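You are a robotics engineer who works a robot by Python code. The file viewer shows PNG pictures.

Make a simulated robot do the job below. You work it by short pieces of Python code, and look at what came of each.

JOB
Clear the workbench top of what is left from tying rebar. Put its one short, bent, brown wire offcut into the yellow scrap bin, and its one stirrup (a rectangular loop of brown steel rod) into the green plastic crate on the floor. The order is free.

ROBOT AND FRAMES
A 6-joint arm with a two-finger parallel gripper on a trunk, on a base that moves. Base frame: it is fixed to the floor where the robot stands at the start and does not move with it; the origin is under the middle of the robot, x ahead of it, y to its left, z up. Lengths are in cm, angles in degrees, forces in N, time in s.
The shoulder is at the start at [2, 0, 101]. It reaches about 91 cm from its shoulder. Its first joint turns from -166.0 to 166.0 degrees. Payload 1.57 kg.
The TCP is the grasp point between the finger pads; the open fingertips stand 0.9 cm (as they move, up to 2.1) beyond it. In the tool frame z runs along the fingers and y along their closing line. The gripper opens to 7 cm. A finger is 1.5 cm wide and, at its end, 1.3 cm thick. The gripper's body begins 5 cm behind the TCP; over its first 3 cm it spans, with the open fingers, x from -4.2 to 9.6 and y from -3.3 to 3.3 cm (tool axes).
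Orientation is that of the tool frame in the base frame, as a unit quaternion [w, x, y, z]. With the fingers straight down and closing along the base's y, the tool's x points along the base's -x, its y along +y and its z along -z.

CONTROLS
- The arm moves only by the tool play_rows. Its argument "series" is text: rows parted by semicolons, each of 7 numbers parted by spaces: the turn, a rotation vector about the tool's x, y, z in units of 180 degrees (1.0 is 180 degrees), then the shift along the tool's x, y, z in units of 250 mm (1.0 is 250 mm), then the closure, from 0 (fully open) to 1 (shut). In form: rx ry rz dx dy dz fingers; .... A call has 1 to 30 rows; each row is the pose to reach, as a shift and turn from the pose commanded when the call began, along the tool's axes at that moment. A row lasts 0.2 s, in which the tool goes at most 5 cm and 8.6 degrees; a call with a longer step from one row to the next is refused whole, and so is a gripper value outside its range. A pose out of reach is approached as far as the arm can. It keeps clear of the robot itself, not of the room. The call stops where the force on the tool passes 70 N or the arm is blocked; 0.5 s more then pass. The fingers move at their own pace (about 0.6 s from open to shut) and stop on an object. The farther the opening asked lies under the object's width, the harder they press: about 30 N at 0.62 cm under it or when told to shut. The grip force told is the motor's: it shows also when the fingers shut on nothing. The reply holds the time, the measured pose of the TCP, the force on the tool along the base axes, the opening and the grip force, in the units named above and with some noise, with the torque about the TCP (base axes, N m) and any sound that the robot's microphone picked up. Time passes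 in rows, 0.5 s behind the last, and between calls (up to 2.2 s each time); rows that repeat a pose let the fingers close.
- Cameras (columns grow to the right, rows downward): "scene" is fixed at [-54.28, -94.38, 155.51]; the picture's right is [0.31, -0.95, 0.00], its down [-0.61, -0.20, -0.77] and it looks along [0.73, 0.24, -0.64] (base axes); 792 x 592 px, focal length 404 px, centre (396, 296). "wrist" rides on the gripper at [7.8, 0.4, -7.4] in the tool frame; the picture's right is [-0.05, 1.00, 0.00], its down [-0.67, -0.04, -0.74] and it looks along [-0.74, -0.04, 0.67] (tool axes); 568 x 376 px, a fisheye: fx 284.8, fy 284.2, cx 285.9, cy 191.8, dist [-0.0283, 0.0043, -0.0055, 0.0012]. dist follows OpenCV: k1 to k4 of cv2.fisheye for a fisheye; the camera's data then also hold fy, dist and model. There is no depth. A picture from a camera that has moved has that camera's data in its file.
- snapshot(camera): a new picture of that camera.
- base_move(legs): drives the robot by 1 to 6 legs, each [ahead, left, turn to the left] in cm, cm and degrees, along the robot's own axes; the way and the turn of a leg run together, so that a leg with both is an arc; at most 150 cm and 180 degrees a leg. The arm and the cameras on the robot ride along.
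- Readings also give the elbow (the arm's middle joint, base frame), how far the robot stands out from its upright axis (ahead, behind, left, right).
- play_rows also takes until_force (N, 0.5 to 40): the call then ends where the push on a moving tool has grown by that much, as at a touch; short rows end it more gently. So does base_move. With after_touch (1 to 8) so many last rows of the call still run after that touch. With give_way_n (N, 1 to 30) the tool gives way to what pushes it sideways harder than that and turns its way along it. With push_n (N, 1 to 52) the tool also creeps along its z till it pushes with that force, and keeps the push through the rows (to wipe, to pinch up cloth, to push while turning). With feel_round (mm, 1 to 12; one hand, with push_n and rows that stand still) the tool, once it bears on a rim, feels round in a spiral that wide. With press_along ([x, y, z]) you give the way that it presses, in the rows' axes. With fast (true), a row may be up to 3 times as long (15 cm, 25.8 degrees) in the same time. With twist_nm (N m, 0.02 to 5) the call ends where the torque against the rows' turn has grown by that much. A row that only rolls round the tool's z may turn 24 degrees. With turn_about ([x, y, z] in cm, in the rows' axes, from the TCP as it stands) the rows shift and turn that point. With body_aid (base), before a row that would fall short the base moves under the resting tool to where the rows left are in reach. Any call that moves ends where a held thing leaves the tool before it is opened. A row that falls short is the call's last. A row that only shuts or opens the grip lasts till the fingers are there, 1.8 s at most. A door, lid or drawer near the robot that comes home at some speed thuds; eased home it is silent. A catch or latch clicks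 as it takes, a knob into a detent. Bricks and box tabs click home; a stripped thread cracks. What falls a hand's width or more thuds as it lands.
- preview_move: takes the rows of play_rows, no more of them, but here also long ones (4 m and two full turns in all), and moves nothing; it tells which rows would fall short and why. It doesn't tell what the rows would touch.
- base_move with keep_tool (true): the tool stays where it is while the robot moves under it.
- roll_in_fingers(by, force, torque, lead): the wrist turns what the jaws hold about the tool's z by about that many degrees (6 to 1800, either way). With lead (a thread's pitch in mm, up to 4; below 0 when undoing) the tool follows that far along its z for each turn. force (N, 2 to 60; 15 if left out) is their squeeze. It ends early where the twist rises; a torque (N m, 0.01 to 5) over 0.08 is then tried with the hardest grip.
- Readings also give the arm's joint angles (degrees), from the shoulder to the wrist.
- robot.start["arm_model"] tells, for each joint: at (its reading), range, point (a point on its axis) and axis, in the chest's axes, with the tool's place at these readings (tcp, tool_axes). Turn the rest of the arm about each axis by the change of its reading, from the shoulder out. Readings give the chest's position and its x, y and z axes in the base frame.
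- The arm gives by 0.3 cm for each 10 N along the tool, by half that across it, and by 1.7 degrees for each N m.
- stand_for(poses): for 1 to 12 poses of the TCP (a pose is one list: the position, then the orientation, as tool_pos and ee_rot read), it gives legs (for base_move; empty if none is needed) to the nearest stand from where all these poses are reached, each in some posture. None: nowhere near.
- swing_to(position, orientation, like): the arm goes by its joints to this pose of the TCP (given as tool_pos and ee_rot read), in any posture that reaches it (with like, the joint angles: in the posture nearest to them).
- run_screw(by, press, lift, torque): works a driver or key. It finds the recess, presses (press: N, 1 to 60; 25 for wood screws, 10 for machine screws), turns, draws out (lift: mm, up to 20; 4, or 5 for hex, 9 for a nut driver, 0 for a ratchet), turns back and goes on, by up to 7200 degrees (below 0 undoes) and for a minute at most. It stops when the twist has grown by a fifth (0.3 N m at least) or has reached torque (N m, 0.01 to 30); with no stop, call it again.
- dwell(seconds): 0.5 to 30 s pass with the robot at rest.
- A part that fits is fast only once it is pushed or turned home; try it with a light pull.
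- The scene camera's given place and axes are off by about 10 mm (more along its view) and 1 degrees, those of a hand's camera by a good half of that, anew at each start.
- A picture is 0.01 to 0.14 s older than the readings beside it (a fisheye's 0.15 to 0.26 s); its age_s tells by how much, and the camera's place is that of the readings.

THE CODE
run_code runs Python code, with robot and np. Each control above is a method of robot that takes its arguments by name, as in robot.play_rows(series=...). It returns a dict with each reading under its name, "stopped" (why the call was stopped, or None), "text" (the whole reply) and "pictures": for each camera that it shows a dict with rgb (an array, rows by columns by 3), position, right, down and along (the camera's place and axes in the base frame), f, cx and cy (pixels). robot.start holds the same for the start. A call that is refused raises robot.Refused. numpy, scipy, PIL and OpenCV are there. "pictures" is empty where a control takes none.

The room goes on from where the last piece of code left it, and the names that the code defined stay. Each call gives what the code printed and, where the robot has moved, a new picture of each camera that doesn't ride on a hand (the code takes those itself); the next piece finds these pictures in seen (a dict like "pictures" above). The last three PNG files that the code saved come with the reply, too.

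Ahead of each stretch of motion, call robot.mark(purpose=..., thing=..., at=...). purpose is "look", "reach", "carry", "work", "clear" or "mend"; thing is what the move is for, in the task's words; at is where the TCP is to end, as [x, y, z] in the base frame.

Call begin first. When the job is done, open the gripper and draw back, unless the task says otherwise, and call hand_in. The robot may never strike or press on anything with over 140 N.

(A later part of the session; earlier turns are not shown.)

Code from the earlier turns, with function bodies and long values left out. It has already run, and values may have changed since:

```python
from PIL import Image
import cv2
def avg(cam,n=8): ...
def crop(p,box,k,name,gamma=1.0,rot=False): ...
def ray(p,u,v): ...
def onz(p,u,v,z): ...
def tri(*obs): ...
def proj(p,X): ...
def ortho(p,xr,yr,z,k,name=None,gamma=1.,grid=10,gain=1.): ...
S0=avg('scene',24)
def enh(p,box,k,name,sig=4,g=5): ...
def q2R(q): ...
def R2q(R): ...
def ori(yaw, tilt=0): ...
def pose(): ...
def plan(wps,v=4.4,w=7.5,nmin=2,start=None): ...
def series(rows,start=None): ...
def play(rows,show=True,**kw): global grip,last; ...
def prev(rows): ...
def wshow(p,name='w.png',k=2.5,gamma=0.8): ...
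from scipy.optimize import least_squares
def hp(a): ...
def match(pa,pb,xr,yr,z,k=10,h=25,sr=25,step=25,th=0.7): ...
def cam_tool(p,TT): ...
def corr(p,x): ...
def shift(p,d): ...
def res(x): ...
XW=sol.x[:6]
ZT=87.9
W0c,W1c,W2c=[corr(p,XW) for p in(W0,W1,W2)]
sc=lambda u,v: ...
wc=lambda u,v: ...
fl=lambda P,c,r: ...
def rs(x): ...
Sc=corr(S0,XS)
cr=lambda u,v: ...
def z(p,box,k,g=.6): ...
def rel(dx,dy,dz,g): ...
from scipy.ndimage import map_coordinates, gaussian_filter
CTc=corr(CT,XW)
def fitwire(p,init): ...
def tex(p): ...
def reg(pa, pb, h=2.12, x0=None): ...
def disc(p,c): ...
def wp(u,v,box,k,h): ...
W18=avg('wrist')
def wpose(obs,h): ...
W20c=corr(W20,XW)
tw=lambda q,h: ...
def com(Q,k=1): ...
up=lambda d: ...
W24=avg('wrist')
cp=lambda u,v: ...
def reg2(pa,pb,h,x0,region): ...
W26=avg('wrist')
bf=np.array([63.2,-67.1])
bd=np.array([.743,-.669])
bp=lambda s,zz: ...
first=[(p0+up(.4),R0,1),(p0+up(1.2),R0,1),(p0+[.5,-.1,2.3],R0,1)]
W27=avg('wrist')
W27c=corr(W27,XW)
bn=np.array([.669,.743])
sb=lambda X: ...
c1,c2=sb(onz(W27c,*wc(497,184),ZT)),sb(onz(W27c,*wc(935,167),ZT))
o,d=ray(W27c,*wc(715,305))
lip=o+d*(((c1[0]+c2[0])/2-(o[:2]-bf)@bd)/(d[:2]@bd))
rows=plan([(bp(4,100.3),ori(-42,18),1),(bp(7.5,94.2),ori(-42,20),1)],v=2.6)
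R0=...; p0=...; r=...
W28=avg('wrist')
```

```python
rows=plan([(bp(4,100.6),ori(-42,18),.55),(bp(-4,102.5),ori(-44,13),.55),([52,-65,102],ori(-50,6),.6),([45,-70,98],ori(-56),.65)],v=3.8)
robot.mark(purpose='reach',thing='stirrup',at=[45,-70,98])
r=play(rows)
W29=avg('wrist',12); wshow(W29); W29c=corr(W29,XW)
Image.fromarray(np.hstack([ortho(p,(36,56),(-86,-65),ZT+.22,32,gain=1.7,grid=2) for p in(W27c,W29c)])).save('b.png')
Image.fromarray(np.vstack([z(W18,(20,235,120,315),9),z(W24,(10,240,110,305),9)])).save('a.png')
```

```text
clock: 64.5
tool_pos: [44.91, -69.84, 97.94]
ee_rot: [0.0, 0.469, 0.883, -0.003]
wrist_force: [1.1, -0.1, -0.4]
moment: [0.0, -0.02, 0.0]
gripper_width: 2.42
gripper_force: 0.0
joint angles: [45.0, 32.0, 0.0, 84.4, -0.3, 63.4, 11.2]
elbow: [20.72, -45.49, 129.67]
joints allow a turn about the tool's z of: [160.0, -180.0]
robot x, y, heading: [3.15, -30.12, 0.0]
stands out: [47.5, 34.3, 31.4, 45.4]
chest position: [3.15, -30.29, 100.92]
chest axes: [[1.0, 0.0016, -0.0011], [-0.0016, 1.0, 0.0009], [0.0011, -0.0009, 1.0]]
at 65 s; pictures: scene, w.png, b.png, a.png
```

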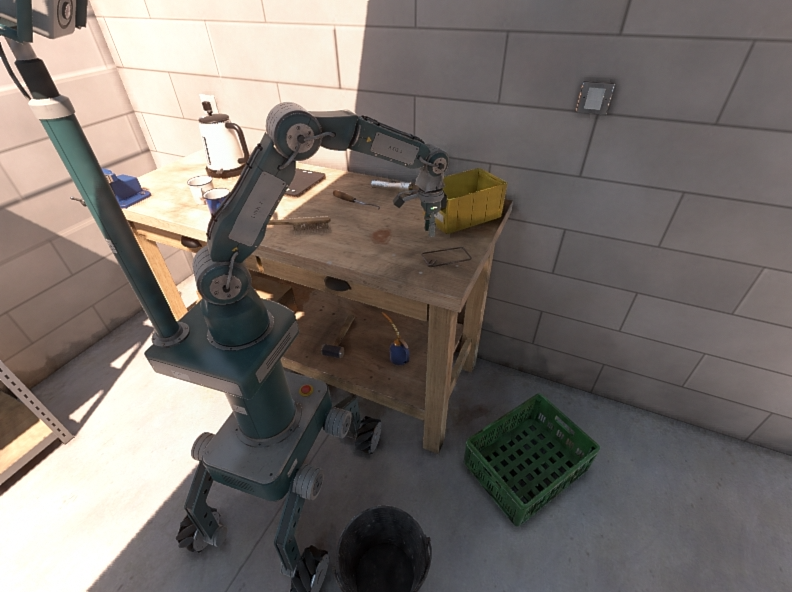

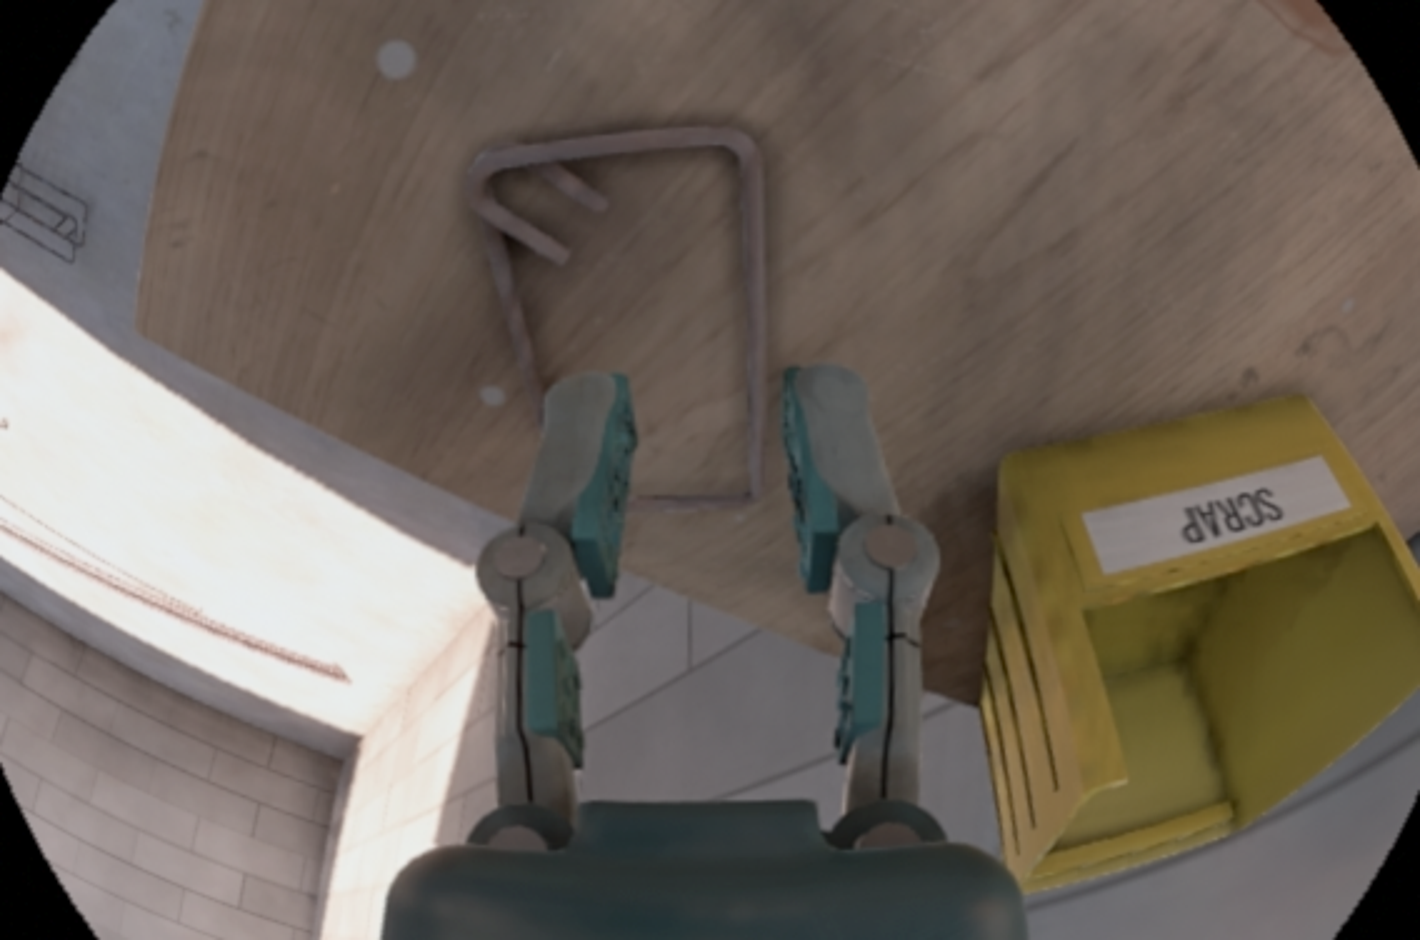

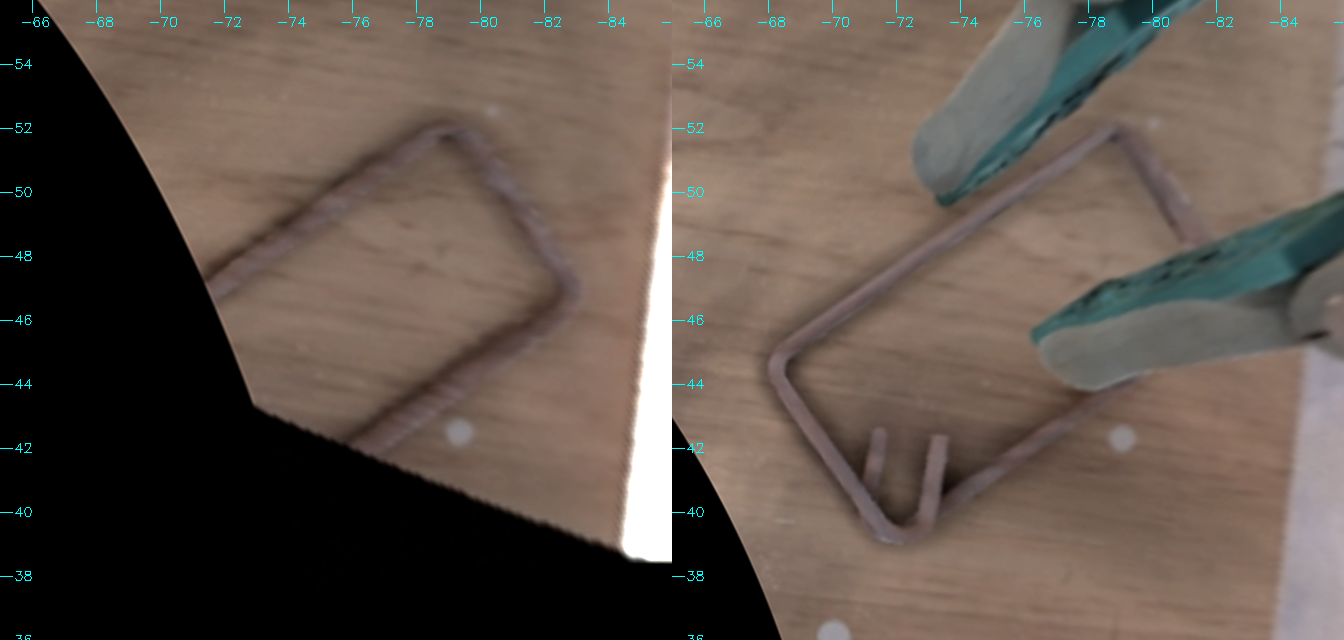

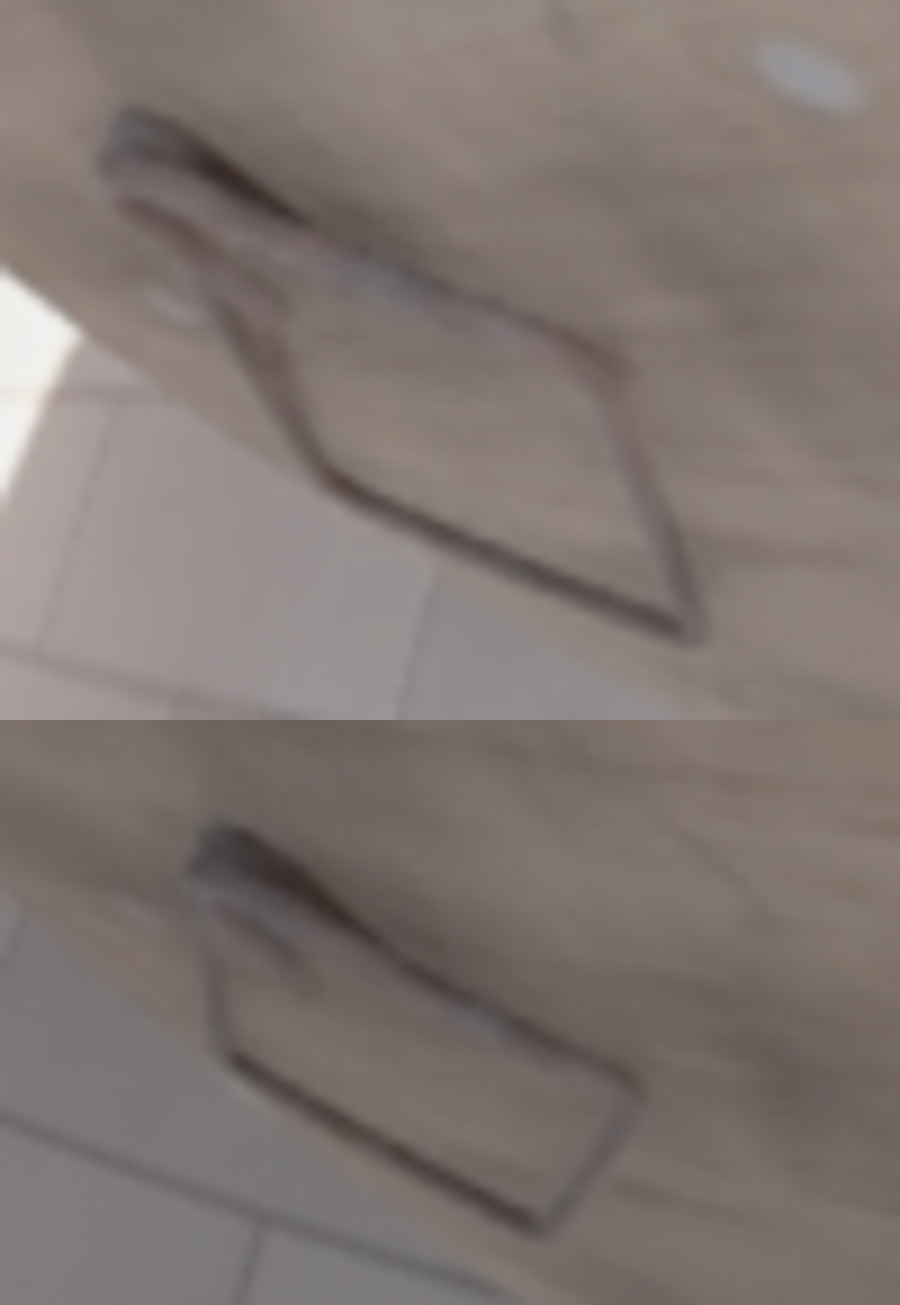

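```python
Gs=np.array([47.9,-72.95]); Rg=ori(-56)
rows=plan([([47.3,-72.3,93.8],Rg,.65),([*Gs,91.0],Rg,.65)],v=2.2)+[([*Gs,90.4],Rg,.65),([*Gs,90.03],Rg,.65)]
robot.mark(purpose='reach',thing='stirrup',at=[*Gs,90.05])
r=play(rows)
W30=avg('wrist'); wshow(W30)
W24c=corr(W24,XW)
ims=[ortho(p,(-90,110),(-300,-60),0,3,gain=1.6,grid=20) for p in(W29c,W20c,W0c,corr(W30,XW))]
Image.fromarray(np.vstack([np.hstack(ims[:2]),np.hstack(ims[2:])])).save('b.png')
```

```text
clock: 66.4
tool_pos: [48.07, -73.14, 90.01]
ee_rot: [0.001, 0.469, 0.883, 0.0]
wrist_force: [0.4, -0.8, 2.6]
moment: [0.05, -0.01, -0.01]
gripper_width: 2.42
gripper_force: 0.0
joint angles: [45.1, 44.1, 0.0, 76.6, 0.1, 59.1, 10.9]
elbow: [24.86, -49.76, 124.36]
joints allow a turn about the tool's z of: [160.0, -180.0]
robot x, y, heading: [3.15, -30.13, 0.0]
stands out: [50.7, 34.3, 31.4, 48.9]
chest position: [3.17, -30.3, 100.92]
chest axes: [[1.0, 0.0016, -0.0012], [-0.0016, 1.0, 0.001], [0.0012, -0.001, 1.0]]
at 66 s; pictures: scene, w.png, b.png
```

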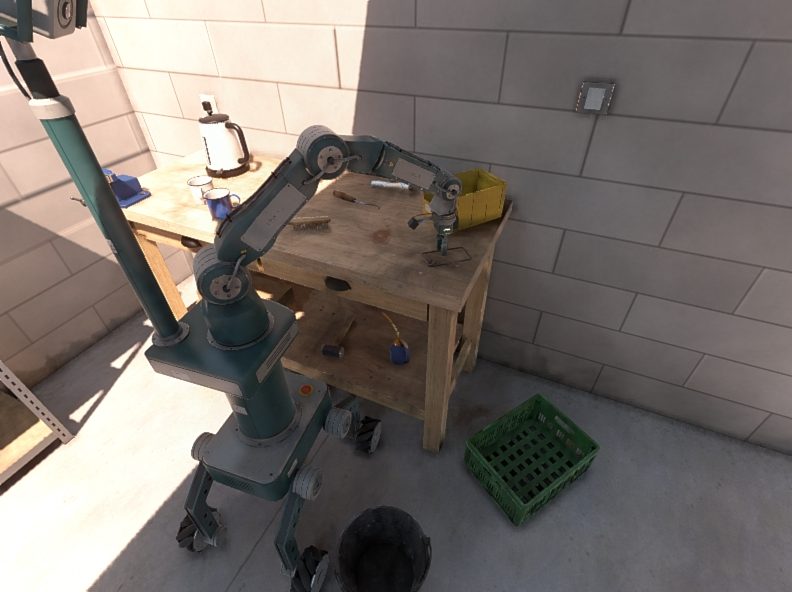

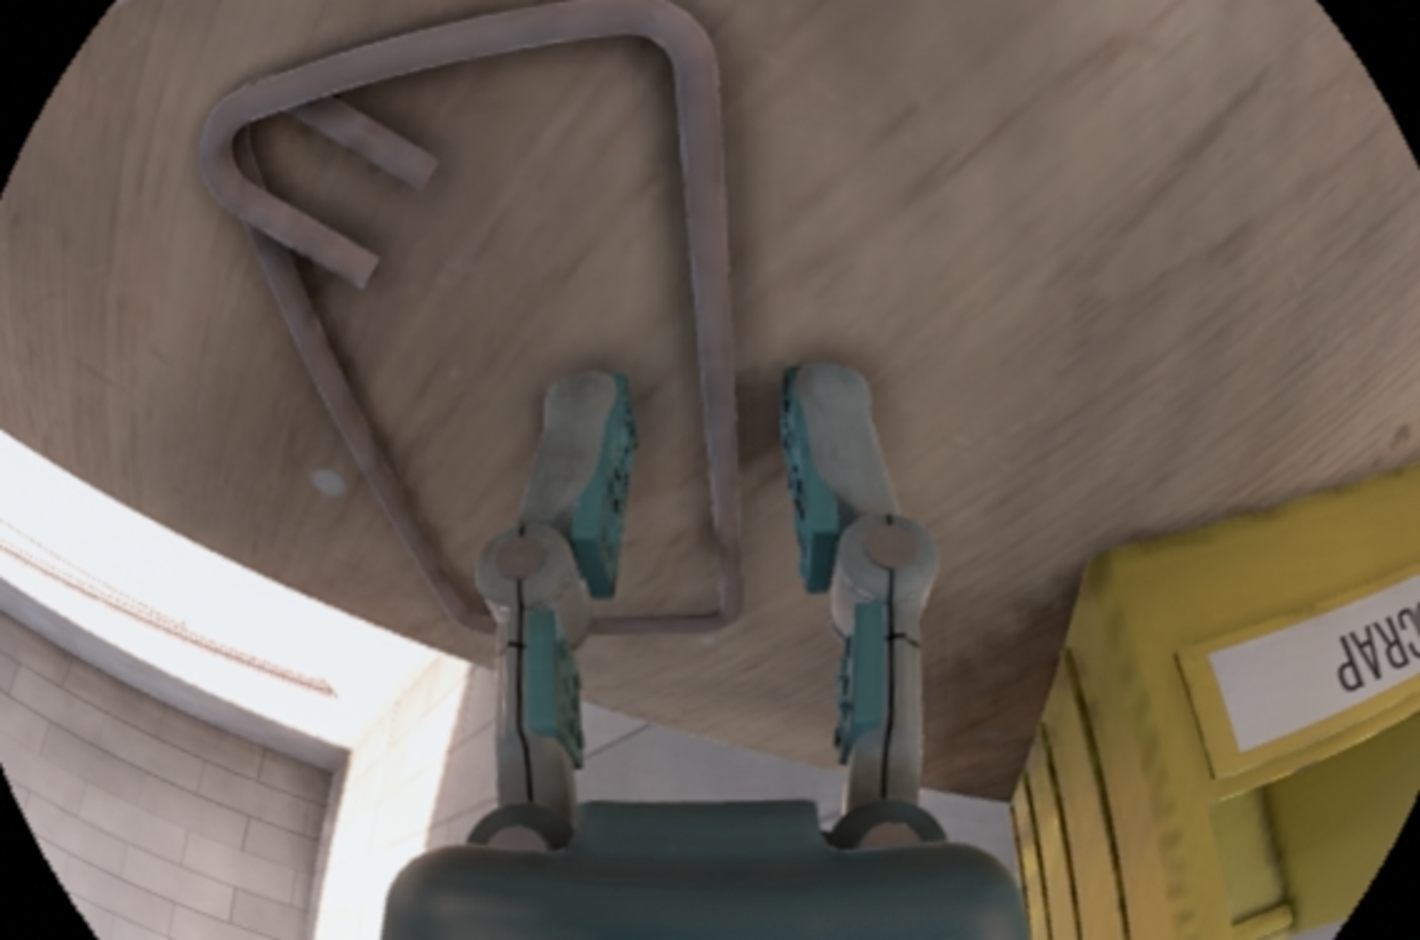

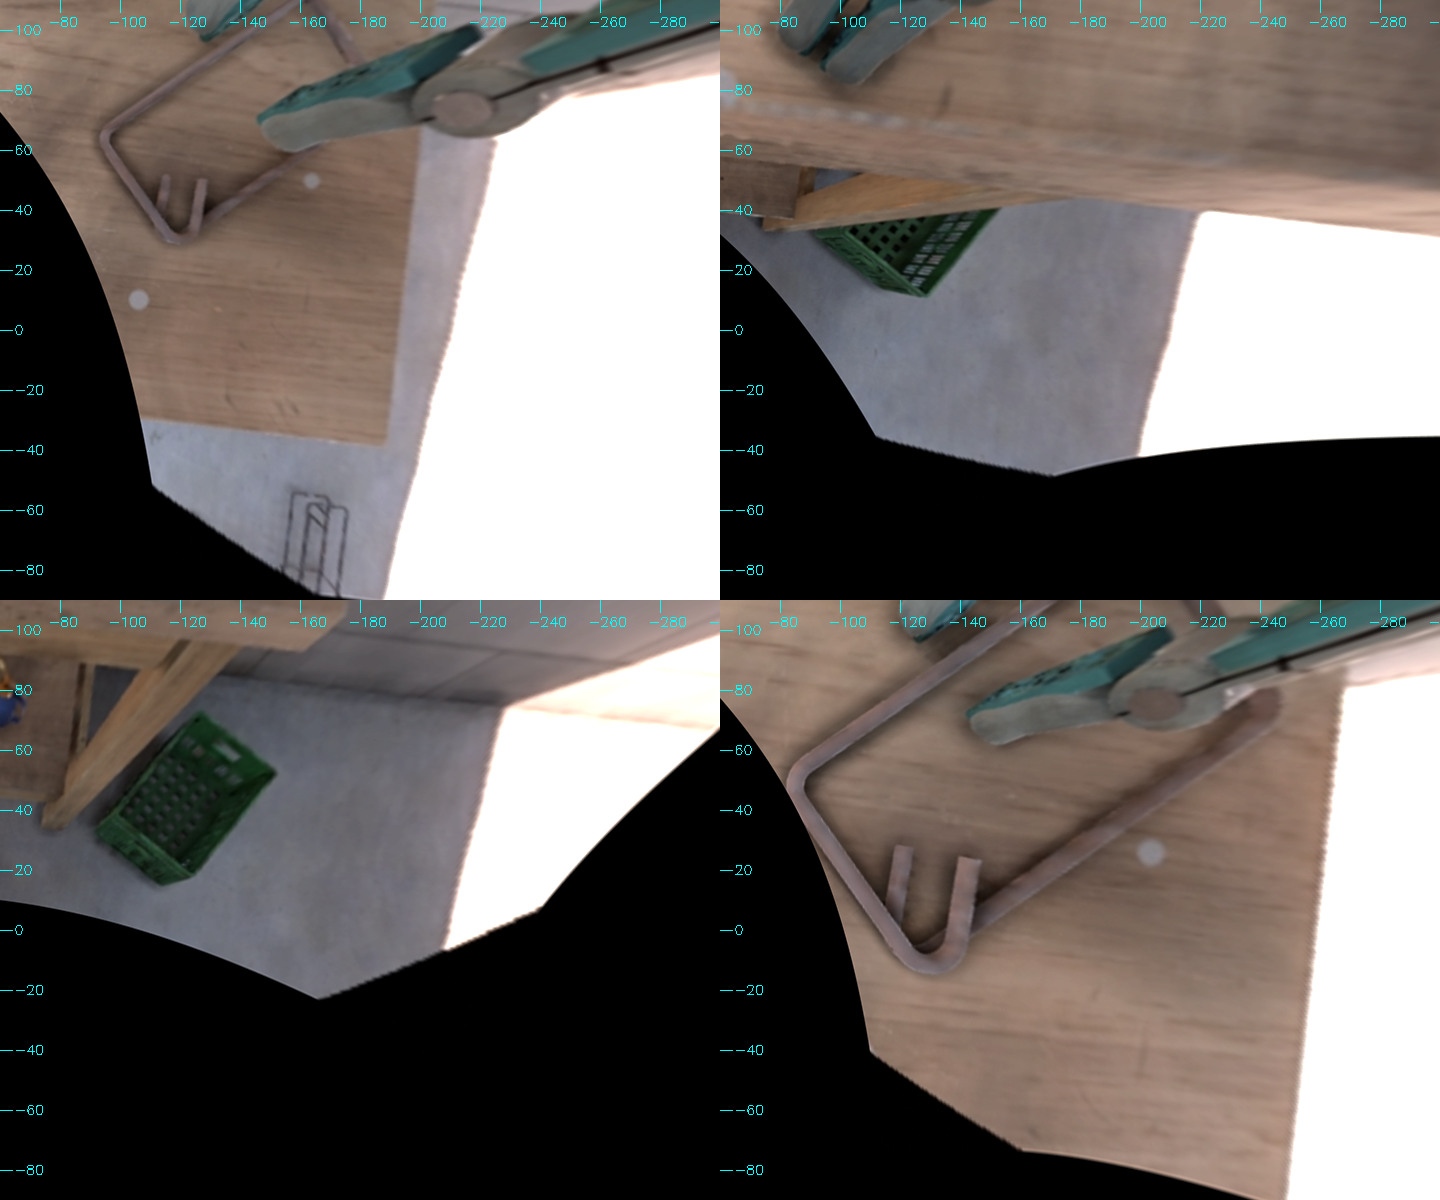

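```python
p0,R0=pose()
r=play([rel(0,0,0,1)])
W31=avg('wrist')
if r['gripper_width']>.3:
    p0,R0=pose()
    robot.mark(purpose='carry',thing='stirrup',at=[46,-71,96])
    r=play([(p0+up(.3),R0,1),(p0+up(1.1),R0,1),(p0+[-.3,.3,2.6],R0,1),(p0+[-1.1,1.1,4.6],R0,1),(p0+[-2,2,6],R0,1)])
W32=avg('wrist')
Image.fromarray(np.vstack([z(p,(30,0,400,290),2,.7) for p in(W31,W32)])).save('a.png')
```

```text
clock: 67.2
tool_pos: [48.14, -73.11, 90.08]
ee_rot: [0.0, 0.469, 0.883, 0.0]
wrist_force: [0.8, 0.8, 1.0]
mean force: [0.04, 0.0, 0.76]
moment: [0.02, 0.0, -0.01]
gripper_width: 0.5
gripper_force: 28.2
joint angles: [45.1, 44.0, 0.0, 76.7, 0.1, 59.1, 10.9]
elbow: [25.01, -49.51, 124.49]
joints allow a turn about the tool's z of: [160.0, -180.0]
robot x, y, heading: [3.15, -30.12, 0.0]
stands out: [50.7, 34.3, 31.4, 48.8]
chest position: [3.16, -30.29, 100.92]
chest axes: [[1.0, 0.0016, -0.0012], [-0.0016, 1.0, 0.001], [0.0012, -0.001, 1.0]]
clock: 68.6
tool_pos: [45.99, -71.25, 96.01]
ee_rot: [0.001, 0.47, 0.883, 0.0]
wrist_force: [0.9, 1.2, -0.1]
moment: [0.0, -0.01, -0.02]
gripper_width: 0.5
gripper_force: 28.5
joint angles: [45.2, 35.7, 0.0, 81.4, 0.1, 62.7, 10.8]
elbow: [22.24, -47.33, 128.04]
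joints allow a turn about the tool's z of: [160.0, -180.0]
robot x, y, heading: [3.15, -30.12, 0.0]
stands out: [48.6, 34.3, 31.4, 46.8]
chest position: [3.16, -30.28, 100.92]
chest axes: [[1.0, 0.0016, -0.0011], [-0.0016, 1.0, 0.0009], [0.0011, -0.0009, 1.0]]
at 69 s; pictures: scene, a.png
```

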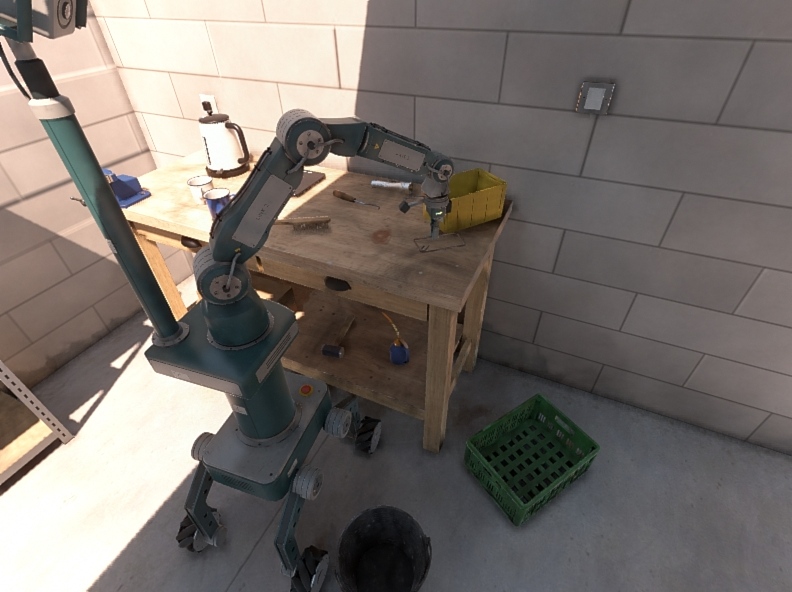

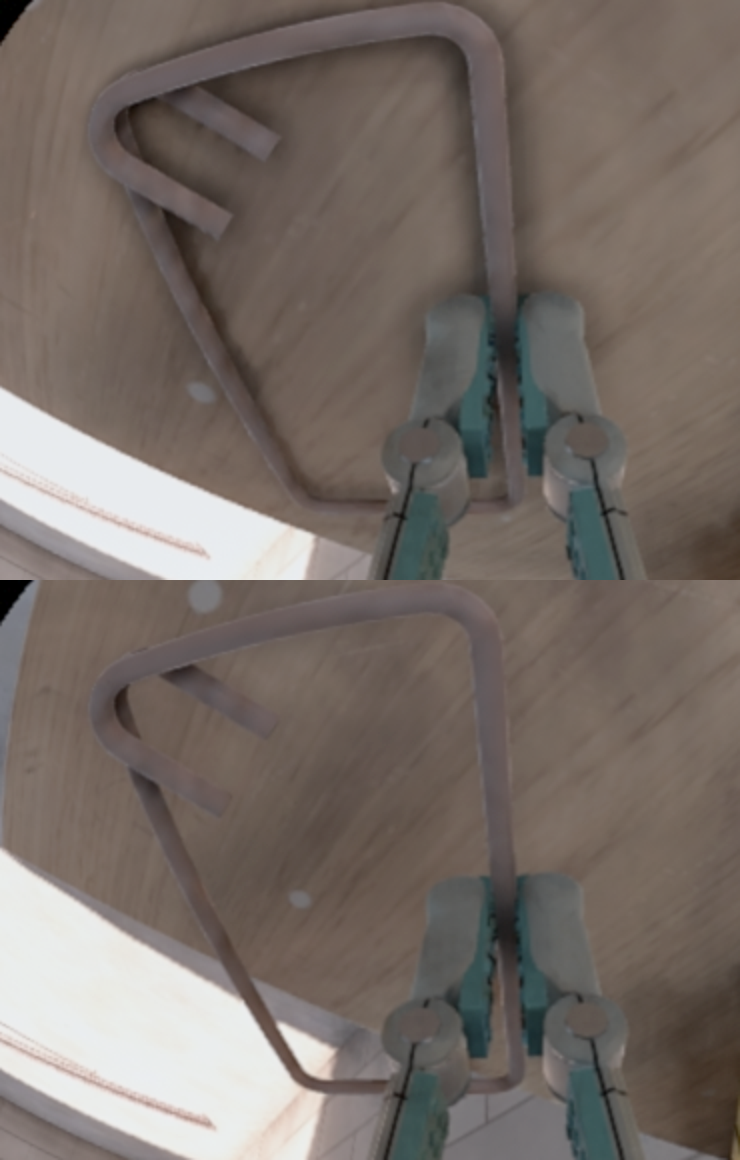

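```python
rows=plan([([28,-73,102],ori(-98),1),([3,-74,105],ori(-160),1)],v=4,w=7.5)
prev(rows)
robot.mark(purpose='carry',thing='stirrup',at=[3,-74,105])
r=play(rows)
W33=avg('wrist'); wshow(W33,gamma=.7); W33c=corr(W33,XW)
ortho(W33c,(-180,20),(-210,60),0,5,'b.png',gain=1.5,grid=20)
```

```text
15 every row is in reach
clock: 72.6
tool_pos: [3.15, -73.87, 104.86]
ee_rot: [-0.002, 0.985, 0.173, 0.001]
wrist_force: [0.2, 0.8, -0.6]
moment: [-0.03, 0.01, 0.01]
gripper_width: 0.5
gripper_force: 28.4
joint angles: [92.6, 9.6, 0.0, 105.7, 0.1, 64.8, 67.5]
elbow: [4.35, -39.96, 136.31]
joints allow a turn about the tool's z of: [100.0, -240.0]
robot x, y, heading: [3.15, -30.12, 0.0]
stands out: [34.4, 34.4, 31.4, 48.2]
chest position: [3.06, -30.15, 100.86]
chest axes: [[1.0, 0.0015, -0.0001], [-0.0015, 1.0, 0.0008], [0.0001, -0.0008, 1.0]]
at 73 s; pictures: scene, w.png, b.png
```

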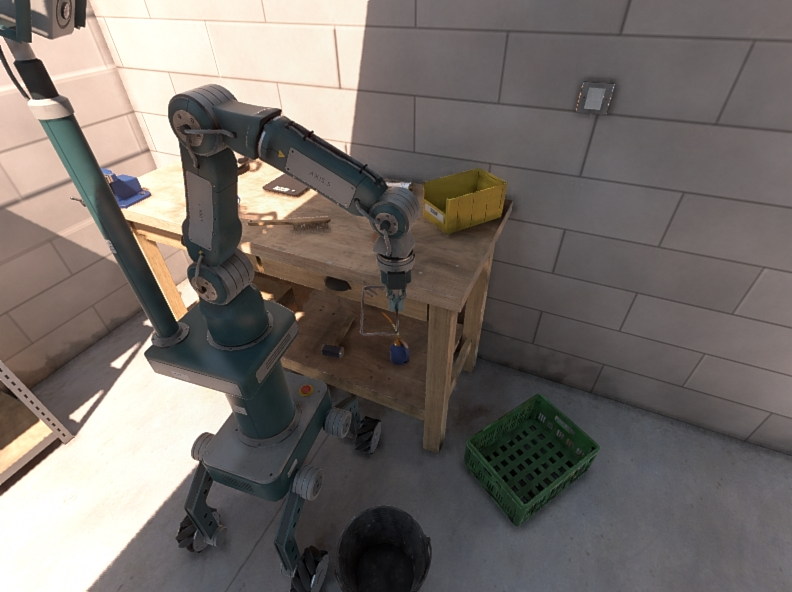

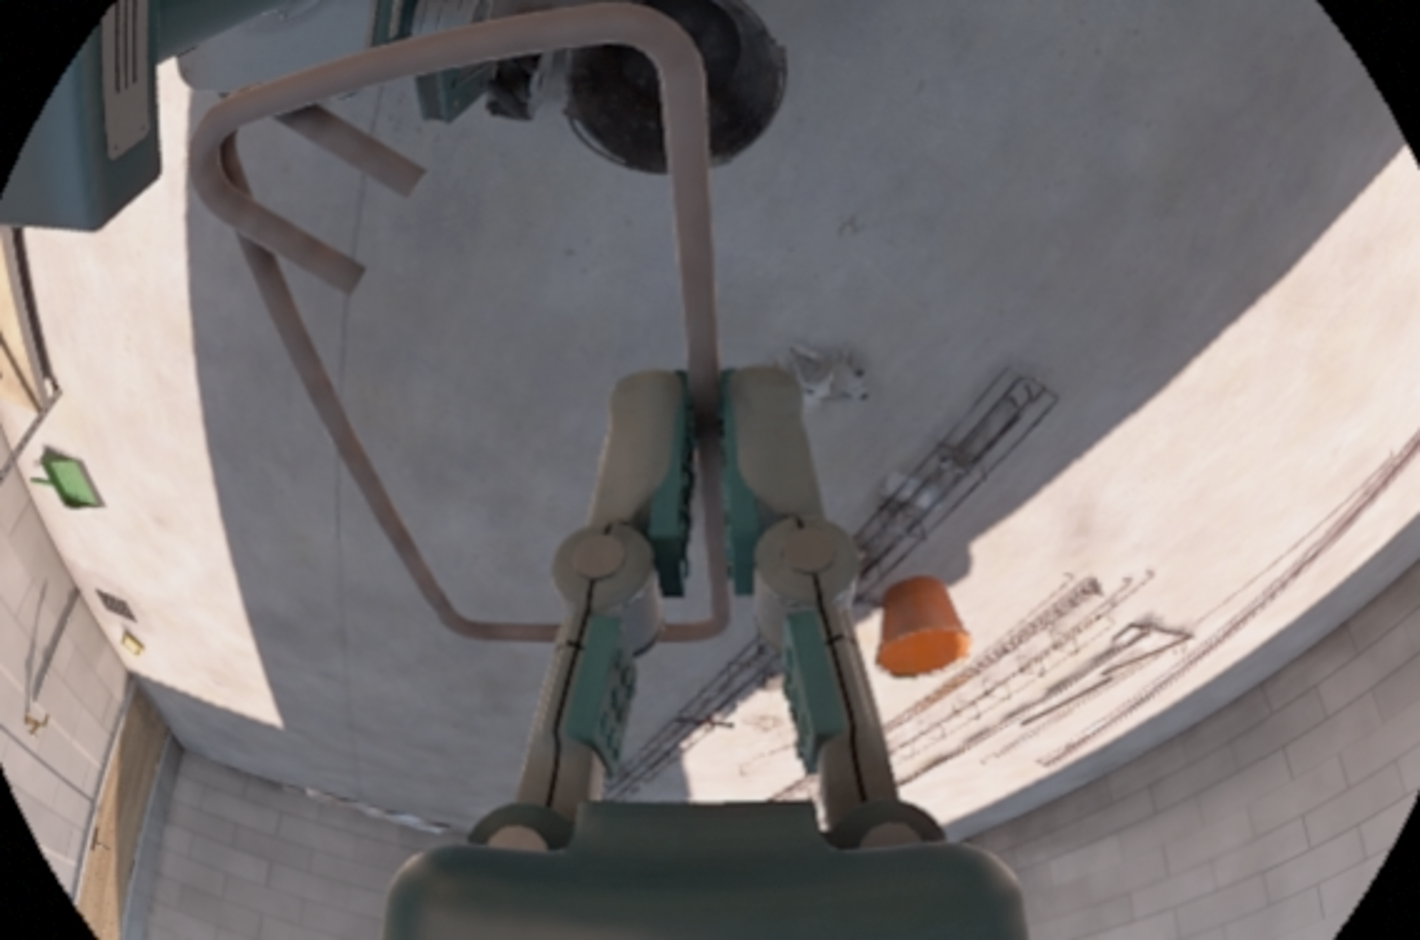

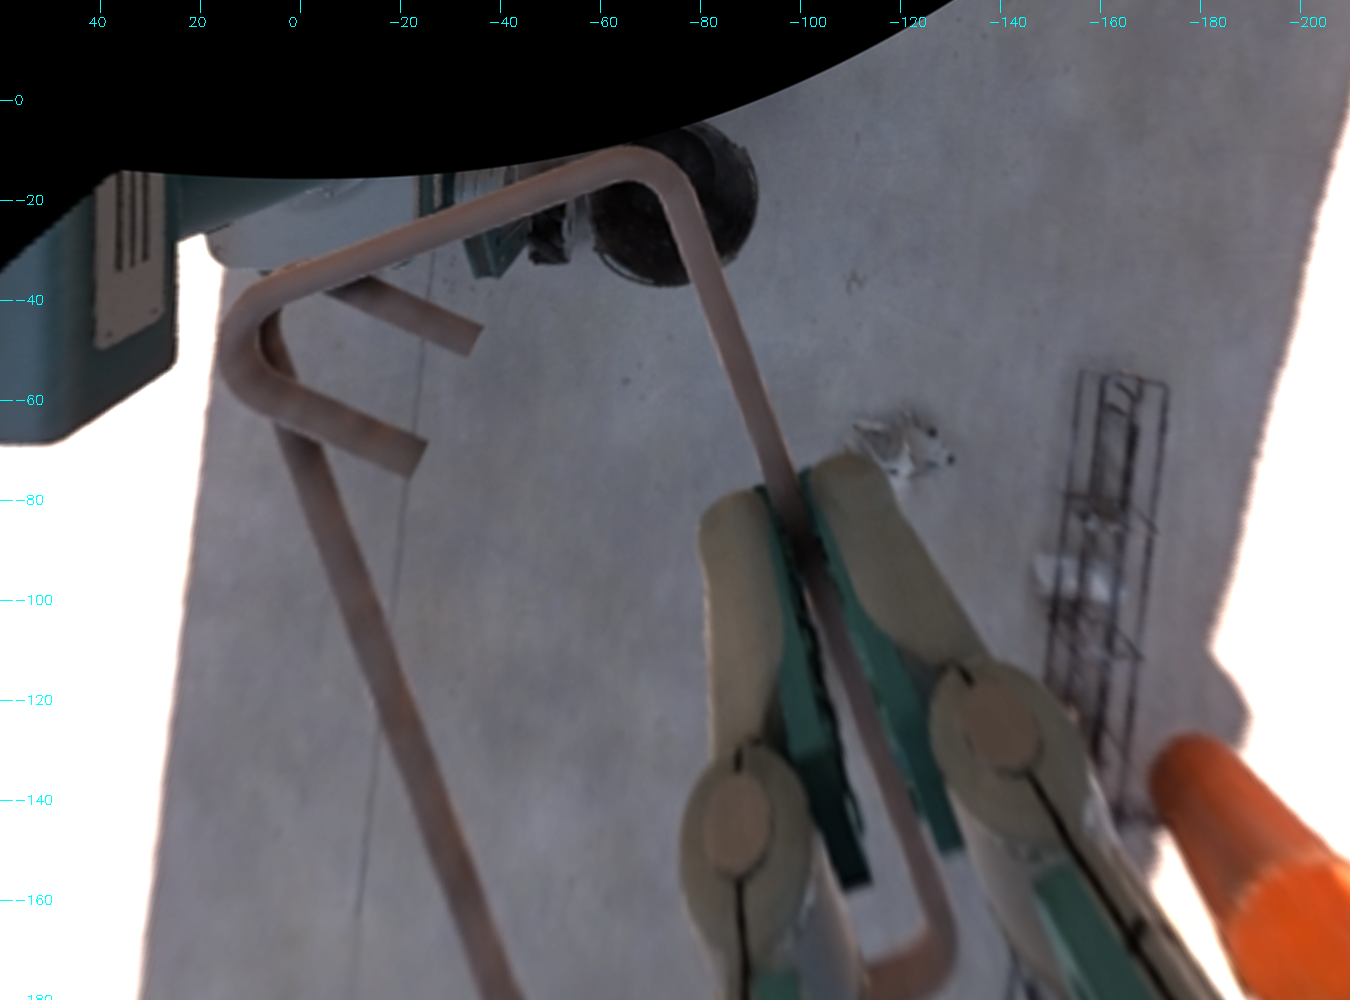

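```python
W33=avg('wrist',24); W33c=corr(W33,XW)
crop(W33,(295,125,435,225),10,'a.png',.7)
a=z(S0,(80,350,340,592),5,.7).copy()
def mk(X,c=(255,0,0)):
    u,v=proj(Sc,X); cv2.circle(a,(int((u-80)*5),int((v-350)*5)),4,c,-1)
for sx in(-1,1):
    for y,c in((-28.8,(255,0,0)),(-26,(0,255,0)),(-19,(0,0,255)),(19,(0,0,255)),(13,(255,255,0))): mk([25*sx,y,7.6],c)
Image.fromarray(a).save('b.png')
Image.fromarray(np.hstack([z(W29,(0,55,50,115),12,.7),z(W33,(185,0,325,120),6,.6)])).save('c.png')
```

```text
at 73 s; pictures: a.png, b.png, c.png
```

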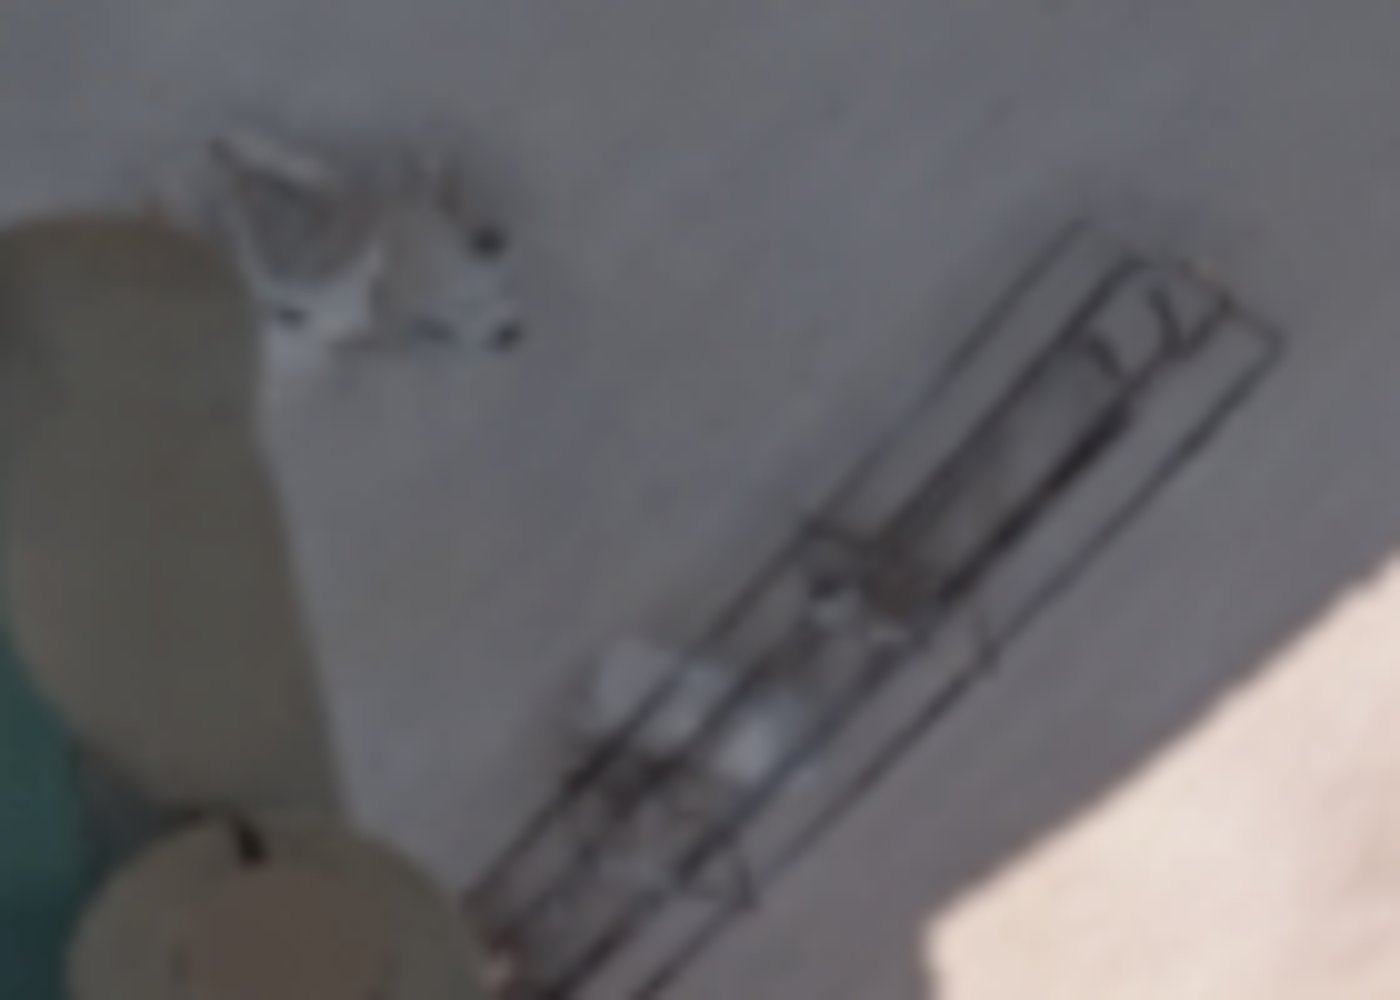

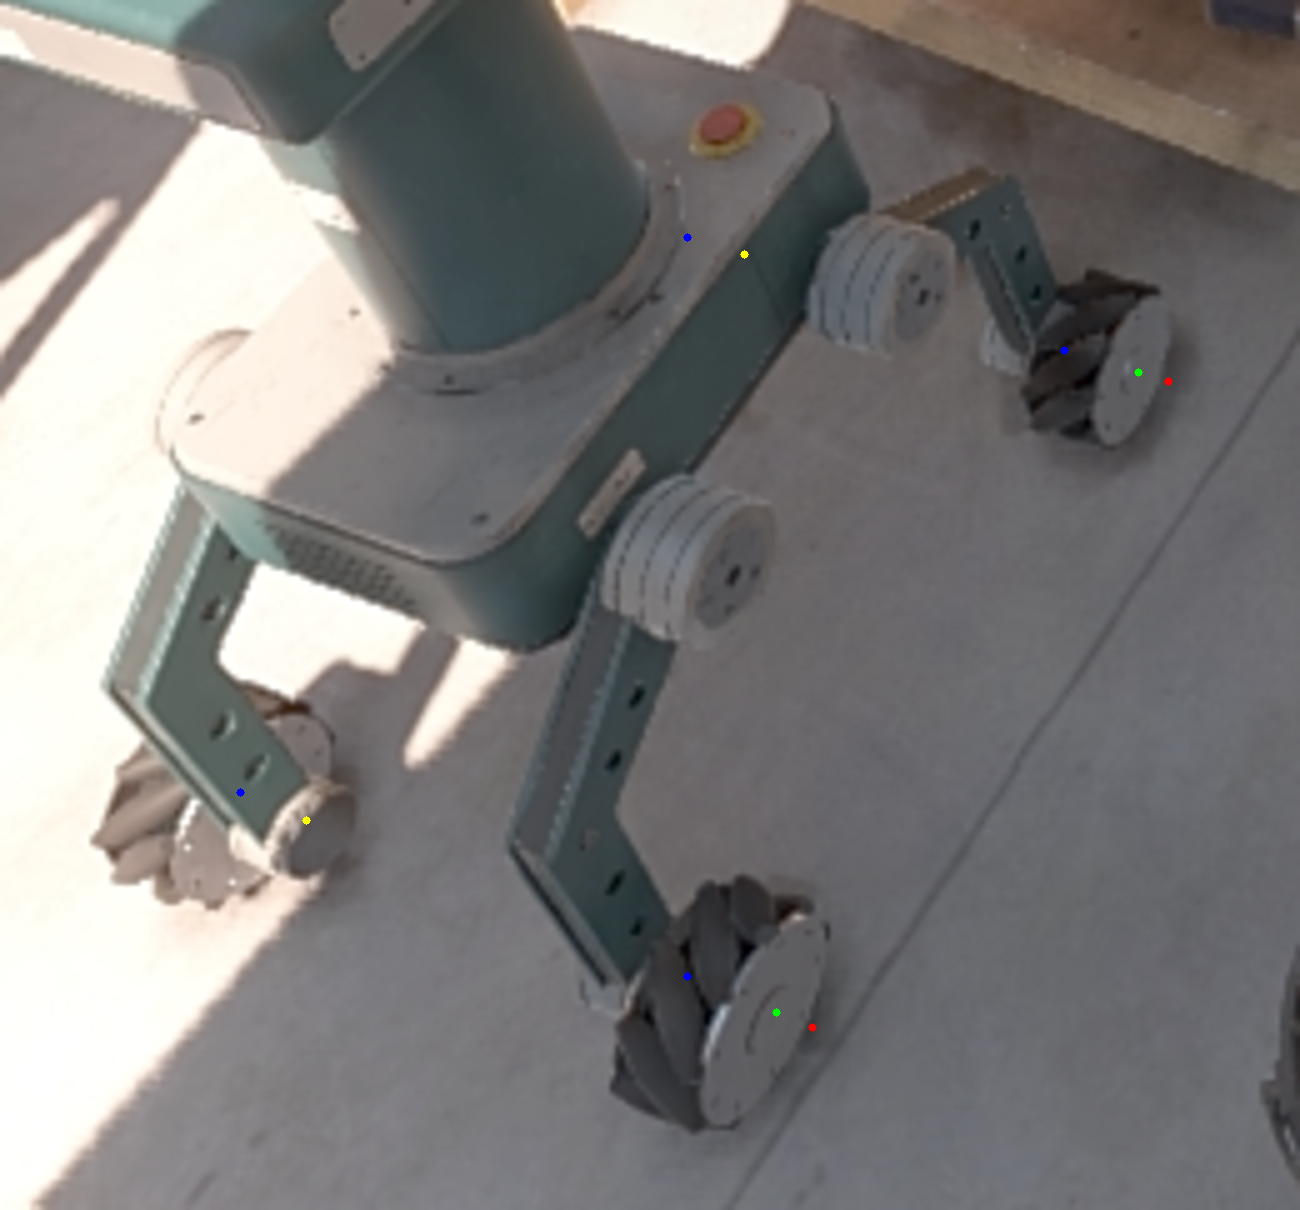

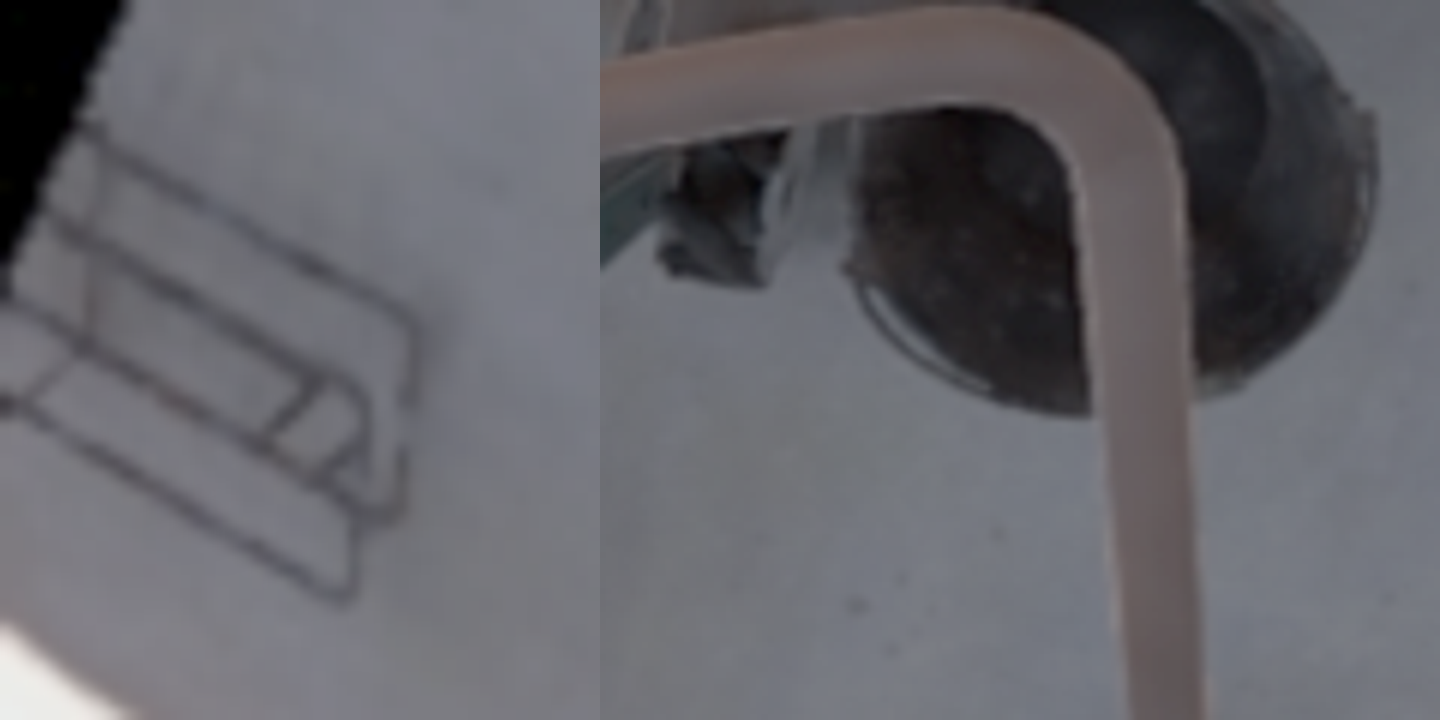

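```python
c33=lambda u,v:(295+u/10,125+v/10); c29=lambda u,v:(u/12,55+v/12)
for a,b in[((1085,218),(415,318)),((1145,258),(365,392)),((1285,338),(348,600)),((1228,298),(400,520)),((810,520),(98,135))]:
    print('cage',tri((W33c,*c33(*a)),(W29c,*c29(*b))))
print('block',onz(W33c,*c33(600,650),3),onz(W33c,*c33(570,720),0))
print('rag',np.array([onz(W33c,*c33(*q),1) for q in[(140,190),(215,130),(420,140),(505,230),(520,345),(290,380)]]))
cb=lambda u,v:(185+(u-600)/6,v/6)
rimW=[cb(*q) for q in[(862,130),(865,250),(930,335),(1010,398),(1085,415),(1240,385),(1325,290),(1355,180),(1330,80),(1265,5)]]
rimS=[cr(*q) for q in[(330,607),(200,660),(135,770),(115,870),(140,990),(440,648),(515,750),(530,860),(490,990)]]
def rb(x): return np.array([np.linalg.norm(onz(W33c,*q,x[2])[:2]-x[:2])-x[3] for q in rimW]+[np.linalg.norm(onz(Sc,*q,x[2])[:2]-x[:2])-x[3] for q in rimS])
sbk=least_squares(rb,[-15,-75,26,14]); print('bucket',sbk.x,sbk.fun.round(1))
from scipy.ndimage import distance_transform_edt, label
X0,Y0,NX,NY=-220,-260,340,360
def grid(polys=(),circs=()):
    g=np.zeros((NX*2,NY*2),np.uint8)
    for P in polys: cv2.fillPoly(g,[np.array([[(y-Y0)*2,(x-X0)*2] for x,y in P]).round().astype(np.int32)],1)
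    for x,y,r_ in circs: cv2.circle(g,(int(round((y-Y0)*2)),int(round((x-X0)*2))),int(round(r_*2)),1,-1)
    return (distance_transform_edt(1-g)-distance_transform_edt(g))/2
bx,by,_,br=sbk.x
rag=[(-69,-105),(-63,-110),(-61,-121),(-65,-128),(-72,-131),(-78,-120),(-78,-108)]
cage=[(-49,-151),(-88,-147),(-89,-144.5),(-100,-144),(-215,-130),(-215,-150),(-50,-165)]
crate=[(33,-91),(14.5,-113.5),(44.5,-138.3),(62.5,-115)]
bench=[(33,-80.5),(33.5,-73.5),(37,-73),(52,55),(110,55),(90,-88)]
wall=[(85,-88),(65,-255),(115,-255),(115,-88)]
def maps(rag): return grid([rag,cage,crate,bench,wall],[(bx,by,br-.5)]),grid([bench,wall],[(bx,by,br+1)])
Dl,Dh=maps(rag)
lo=np.array([(sx*a,sy*b) for sx in(-1,1) for sy in(-1,1) for a,b in[(18,18.5),(18,22),(18,26),(22,26),(25.5,26),(29,26),(33,26),(33,22),(33,18.5),(22,12),(29,12),(32,15)]],float)
hi=np.array([(sx*a,sy*b) for sx in(-1,1) for sy in(-1,1) for a,b in[(0,13),(7,19),(12,19),(17,19),(24,17),(31,17),(21,0),(21,8)]],float)
def clr(x,y,th):
    x,y,th=np.broadcast_arrays(x,y,th); c,s=np.cos(np.radians(th))[...,None],np.sin(np.radians(th))[...,None]; o=[]
    for D,F in((Dl,lo),(Dh,hi)):
        px=x[...,None]+c*F[:,0]-s*F[:,1]; py=y[...,None]+s*F[:,0]+c*F[:,1]
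        o.append(map_coordinates(D,[(px-X0)*2,(py-Y0)*2],order=1,mode='nearest').min(-1))
    return np.minimum(*o)
xs=np.arange(-150,30,1.5);ys=np.arange(-180,0,1.5);ths=np.arange(-180,181,4.)
C=np.stack([clr(xs[:,None],ys[None,:],t) for t in ths],-1)
ix=lambda x,y,t:(np.argmin(abs(xs-x)),np.argmin(abs(ys-y)),np.argmin(abs(ths-t)))
for m in(2,3,4,5,6,7,8):
    L,_=label(C>m,np.ones((3,3,3))); a=L[ix(-40,-20,0)]; print(m,a>0 and (L[ix(0,-168,0)[:2]]==a).any())
```

```text
cage (array([ -52.884, -155.608,    1.481]), [0.29749478814850766, 0.29749478814850594])
cage (array([ -49.983, -154.624,    8.321]), [0.008168827269824796, 0.008168827269827062])
cage (array([ -51.715, -166.124,    8.146]), [0.3559635908758347, 0.35596359087587764])
cage (array([ -55.477, -168.535,   -0.112]), [0.501391564890736, 0.5013915648906984])
cage (array([ -77.699, -152.678,    1.092]), [0.43816055894943606, 0.43816055894940886])
block [ -89.437 -144.144    3.   ] [ -98.368 -147.297    0.   ]
rag [[ -68.23  -107.942    1.   ]
 [ -63.607 -110.107    1.   ]
 [ -60.92  -119.879    1.   ]
 [ -64.704 -126.331    1.   ]
 [ -71.462 -130.431    1.   ]
 [ -77.586 -119.836    1.   ]]
bucket [-14.331 -73.719  20.568  13.601] [-0.2 -0.2 -0.7  0.1  0.2  0.3 -0.5 -0.4 -0.3 -0.1  0.5  0.2 -0.4  0.
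  0.6  0.2  0.1  0.1  0.3]
2 False
3 False
4 False
5 False
6 False
7 False
8 False
at 73 s; pictures: none, as the robot has not moved
```

```python
print(clr(-40,-20,0),clr(3.15,-30.1,0),C[ix(0,-168,0)[:2]].max())
lo_all=lo.copy()
def test():
    C=np.stack([clr(xs[:,None],ys[None,:],t) for t in ths],-1); o=[]
    for m in(0,1,2,3,4,5,6,7,8,10):
        L,_=label(C>m,np.ones((3,3,3))); a=L[ix(-40,-20,0)]; o.append((m,bool(a>0 and (L[ix(0,-168,0)[:2]]==a).any())))
    print(o); return C
test()
lo=lo_all[np.abs(lo_all[:,1])>16]; C2=test(); lo=lo_all
# nearest stands on this side
cc=np.array([38.6,-114.3])
for m in(2,3,4):
    L,_=label(C>m,np.ones((3,3,3))); I=np.argwhere(L==L[ix(-40,-20,0)])
    P=np.c_[xs[I[:,0]],ys[I[:,1]],ths[I[:,2]]]; sh=P[:,:2]+2*np.c_[np.cos(np.radians(P[:,2])),np.sin(np.radians(P[:,2]))]
    d=np.linalg.norm(sh-cc,axis=1)
    for t0,t1 in((-20,20),(-60,-20),(-130,-60),(20,70)):
        k=(P[:,2]>=t0)&(P[:,2]<=t1); i=np.argmin(np.where(k,d,1e9)); print(m,P[i],d[i].round(1))
```

```text
14.5 2.8500000000000227 16.33253801433105
[(0, True), (1, False), (2, False), (3, False), (4, False), (5, False), (6, False), (7, False), (8, False), (10, False)]
[(0, True), (1, True), (2, True), (3, True), (4, True), (5, False), (6, False), (7, False), (8, False), (10, False)]
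2 [  0. -42. -20.] 80.5
2 [ -39.  -100.5  -52. ] 77.3
2 [ -43.5 -106.5  -60. ] 81.3
2 [  3.  -37.5  64. ] 85.9
3 [ -1.5 -40.5 -20. ] 82.5
3 [ -40.5 -100.5  -52. ] 78.8
3 [-43.5 -97.5 -60. ] 82.5
3 [  1.5 -36.   68. ] 88.0
4 [ -1.5 -39.  -20. ] 83.8
4 [-42. -99. -52.] 80.5
4 [ -45.  -103.5  -60. ] 83.1
4 [  3.  -34.5  68. ] 88.8
at 73 s; pictures: none, as the robot has not moved
```

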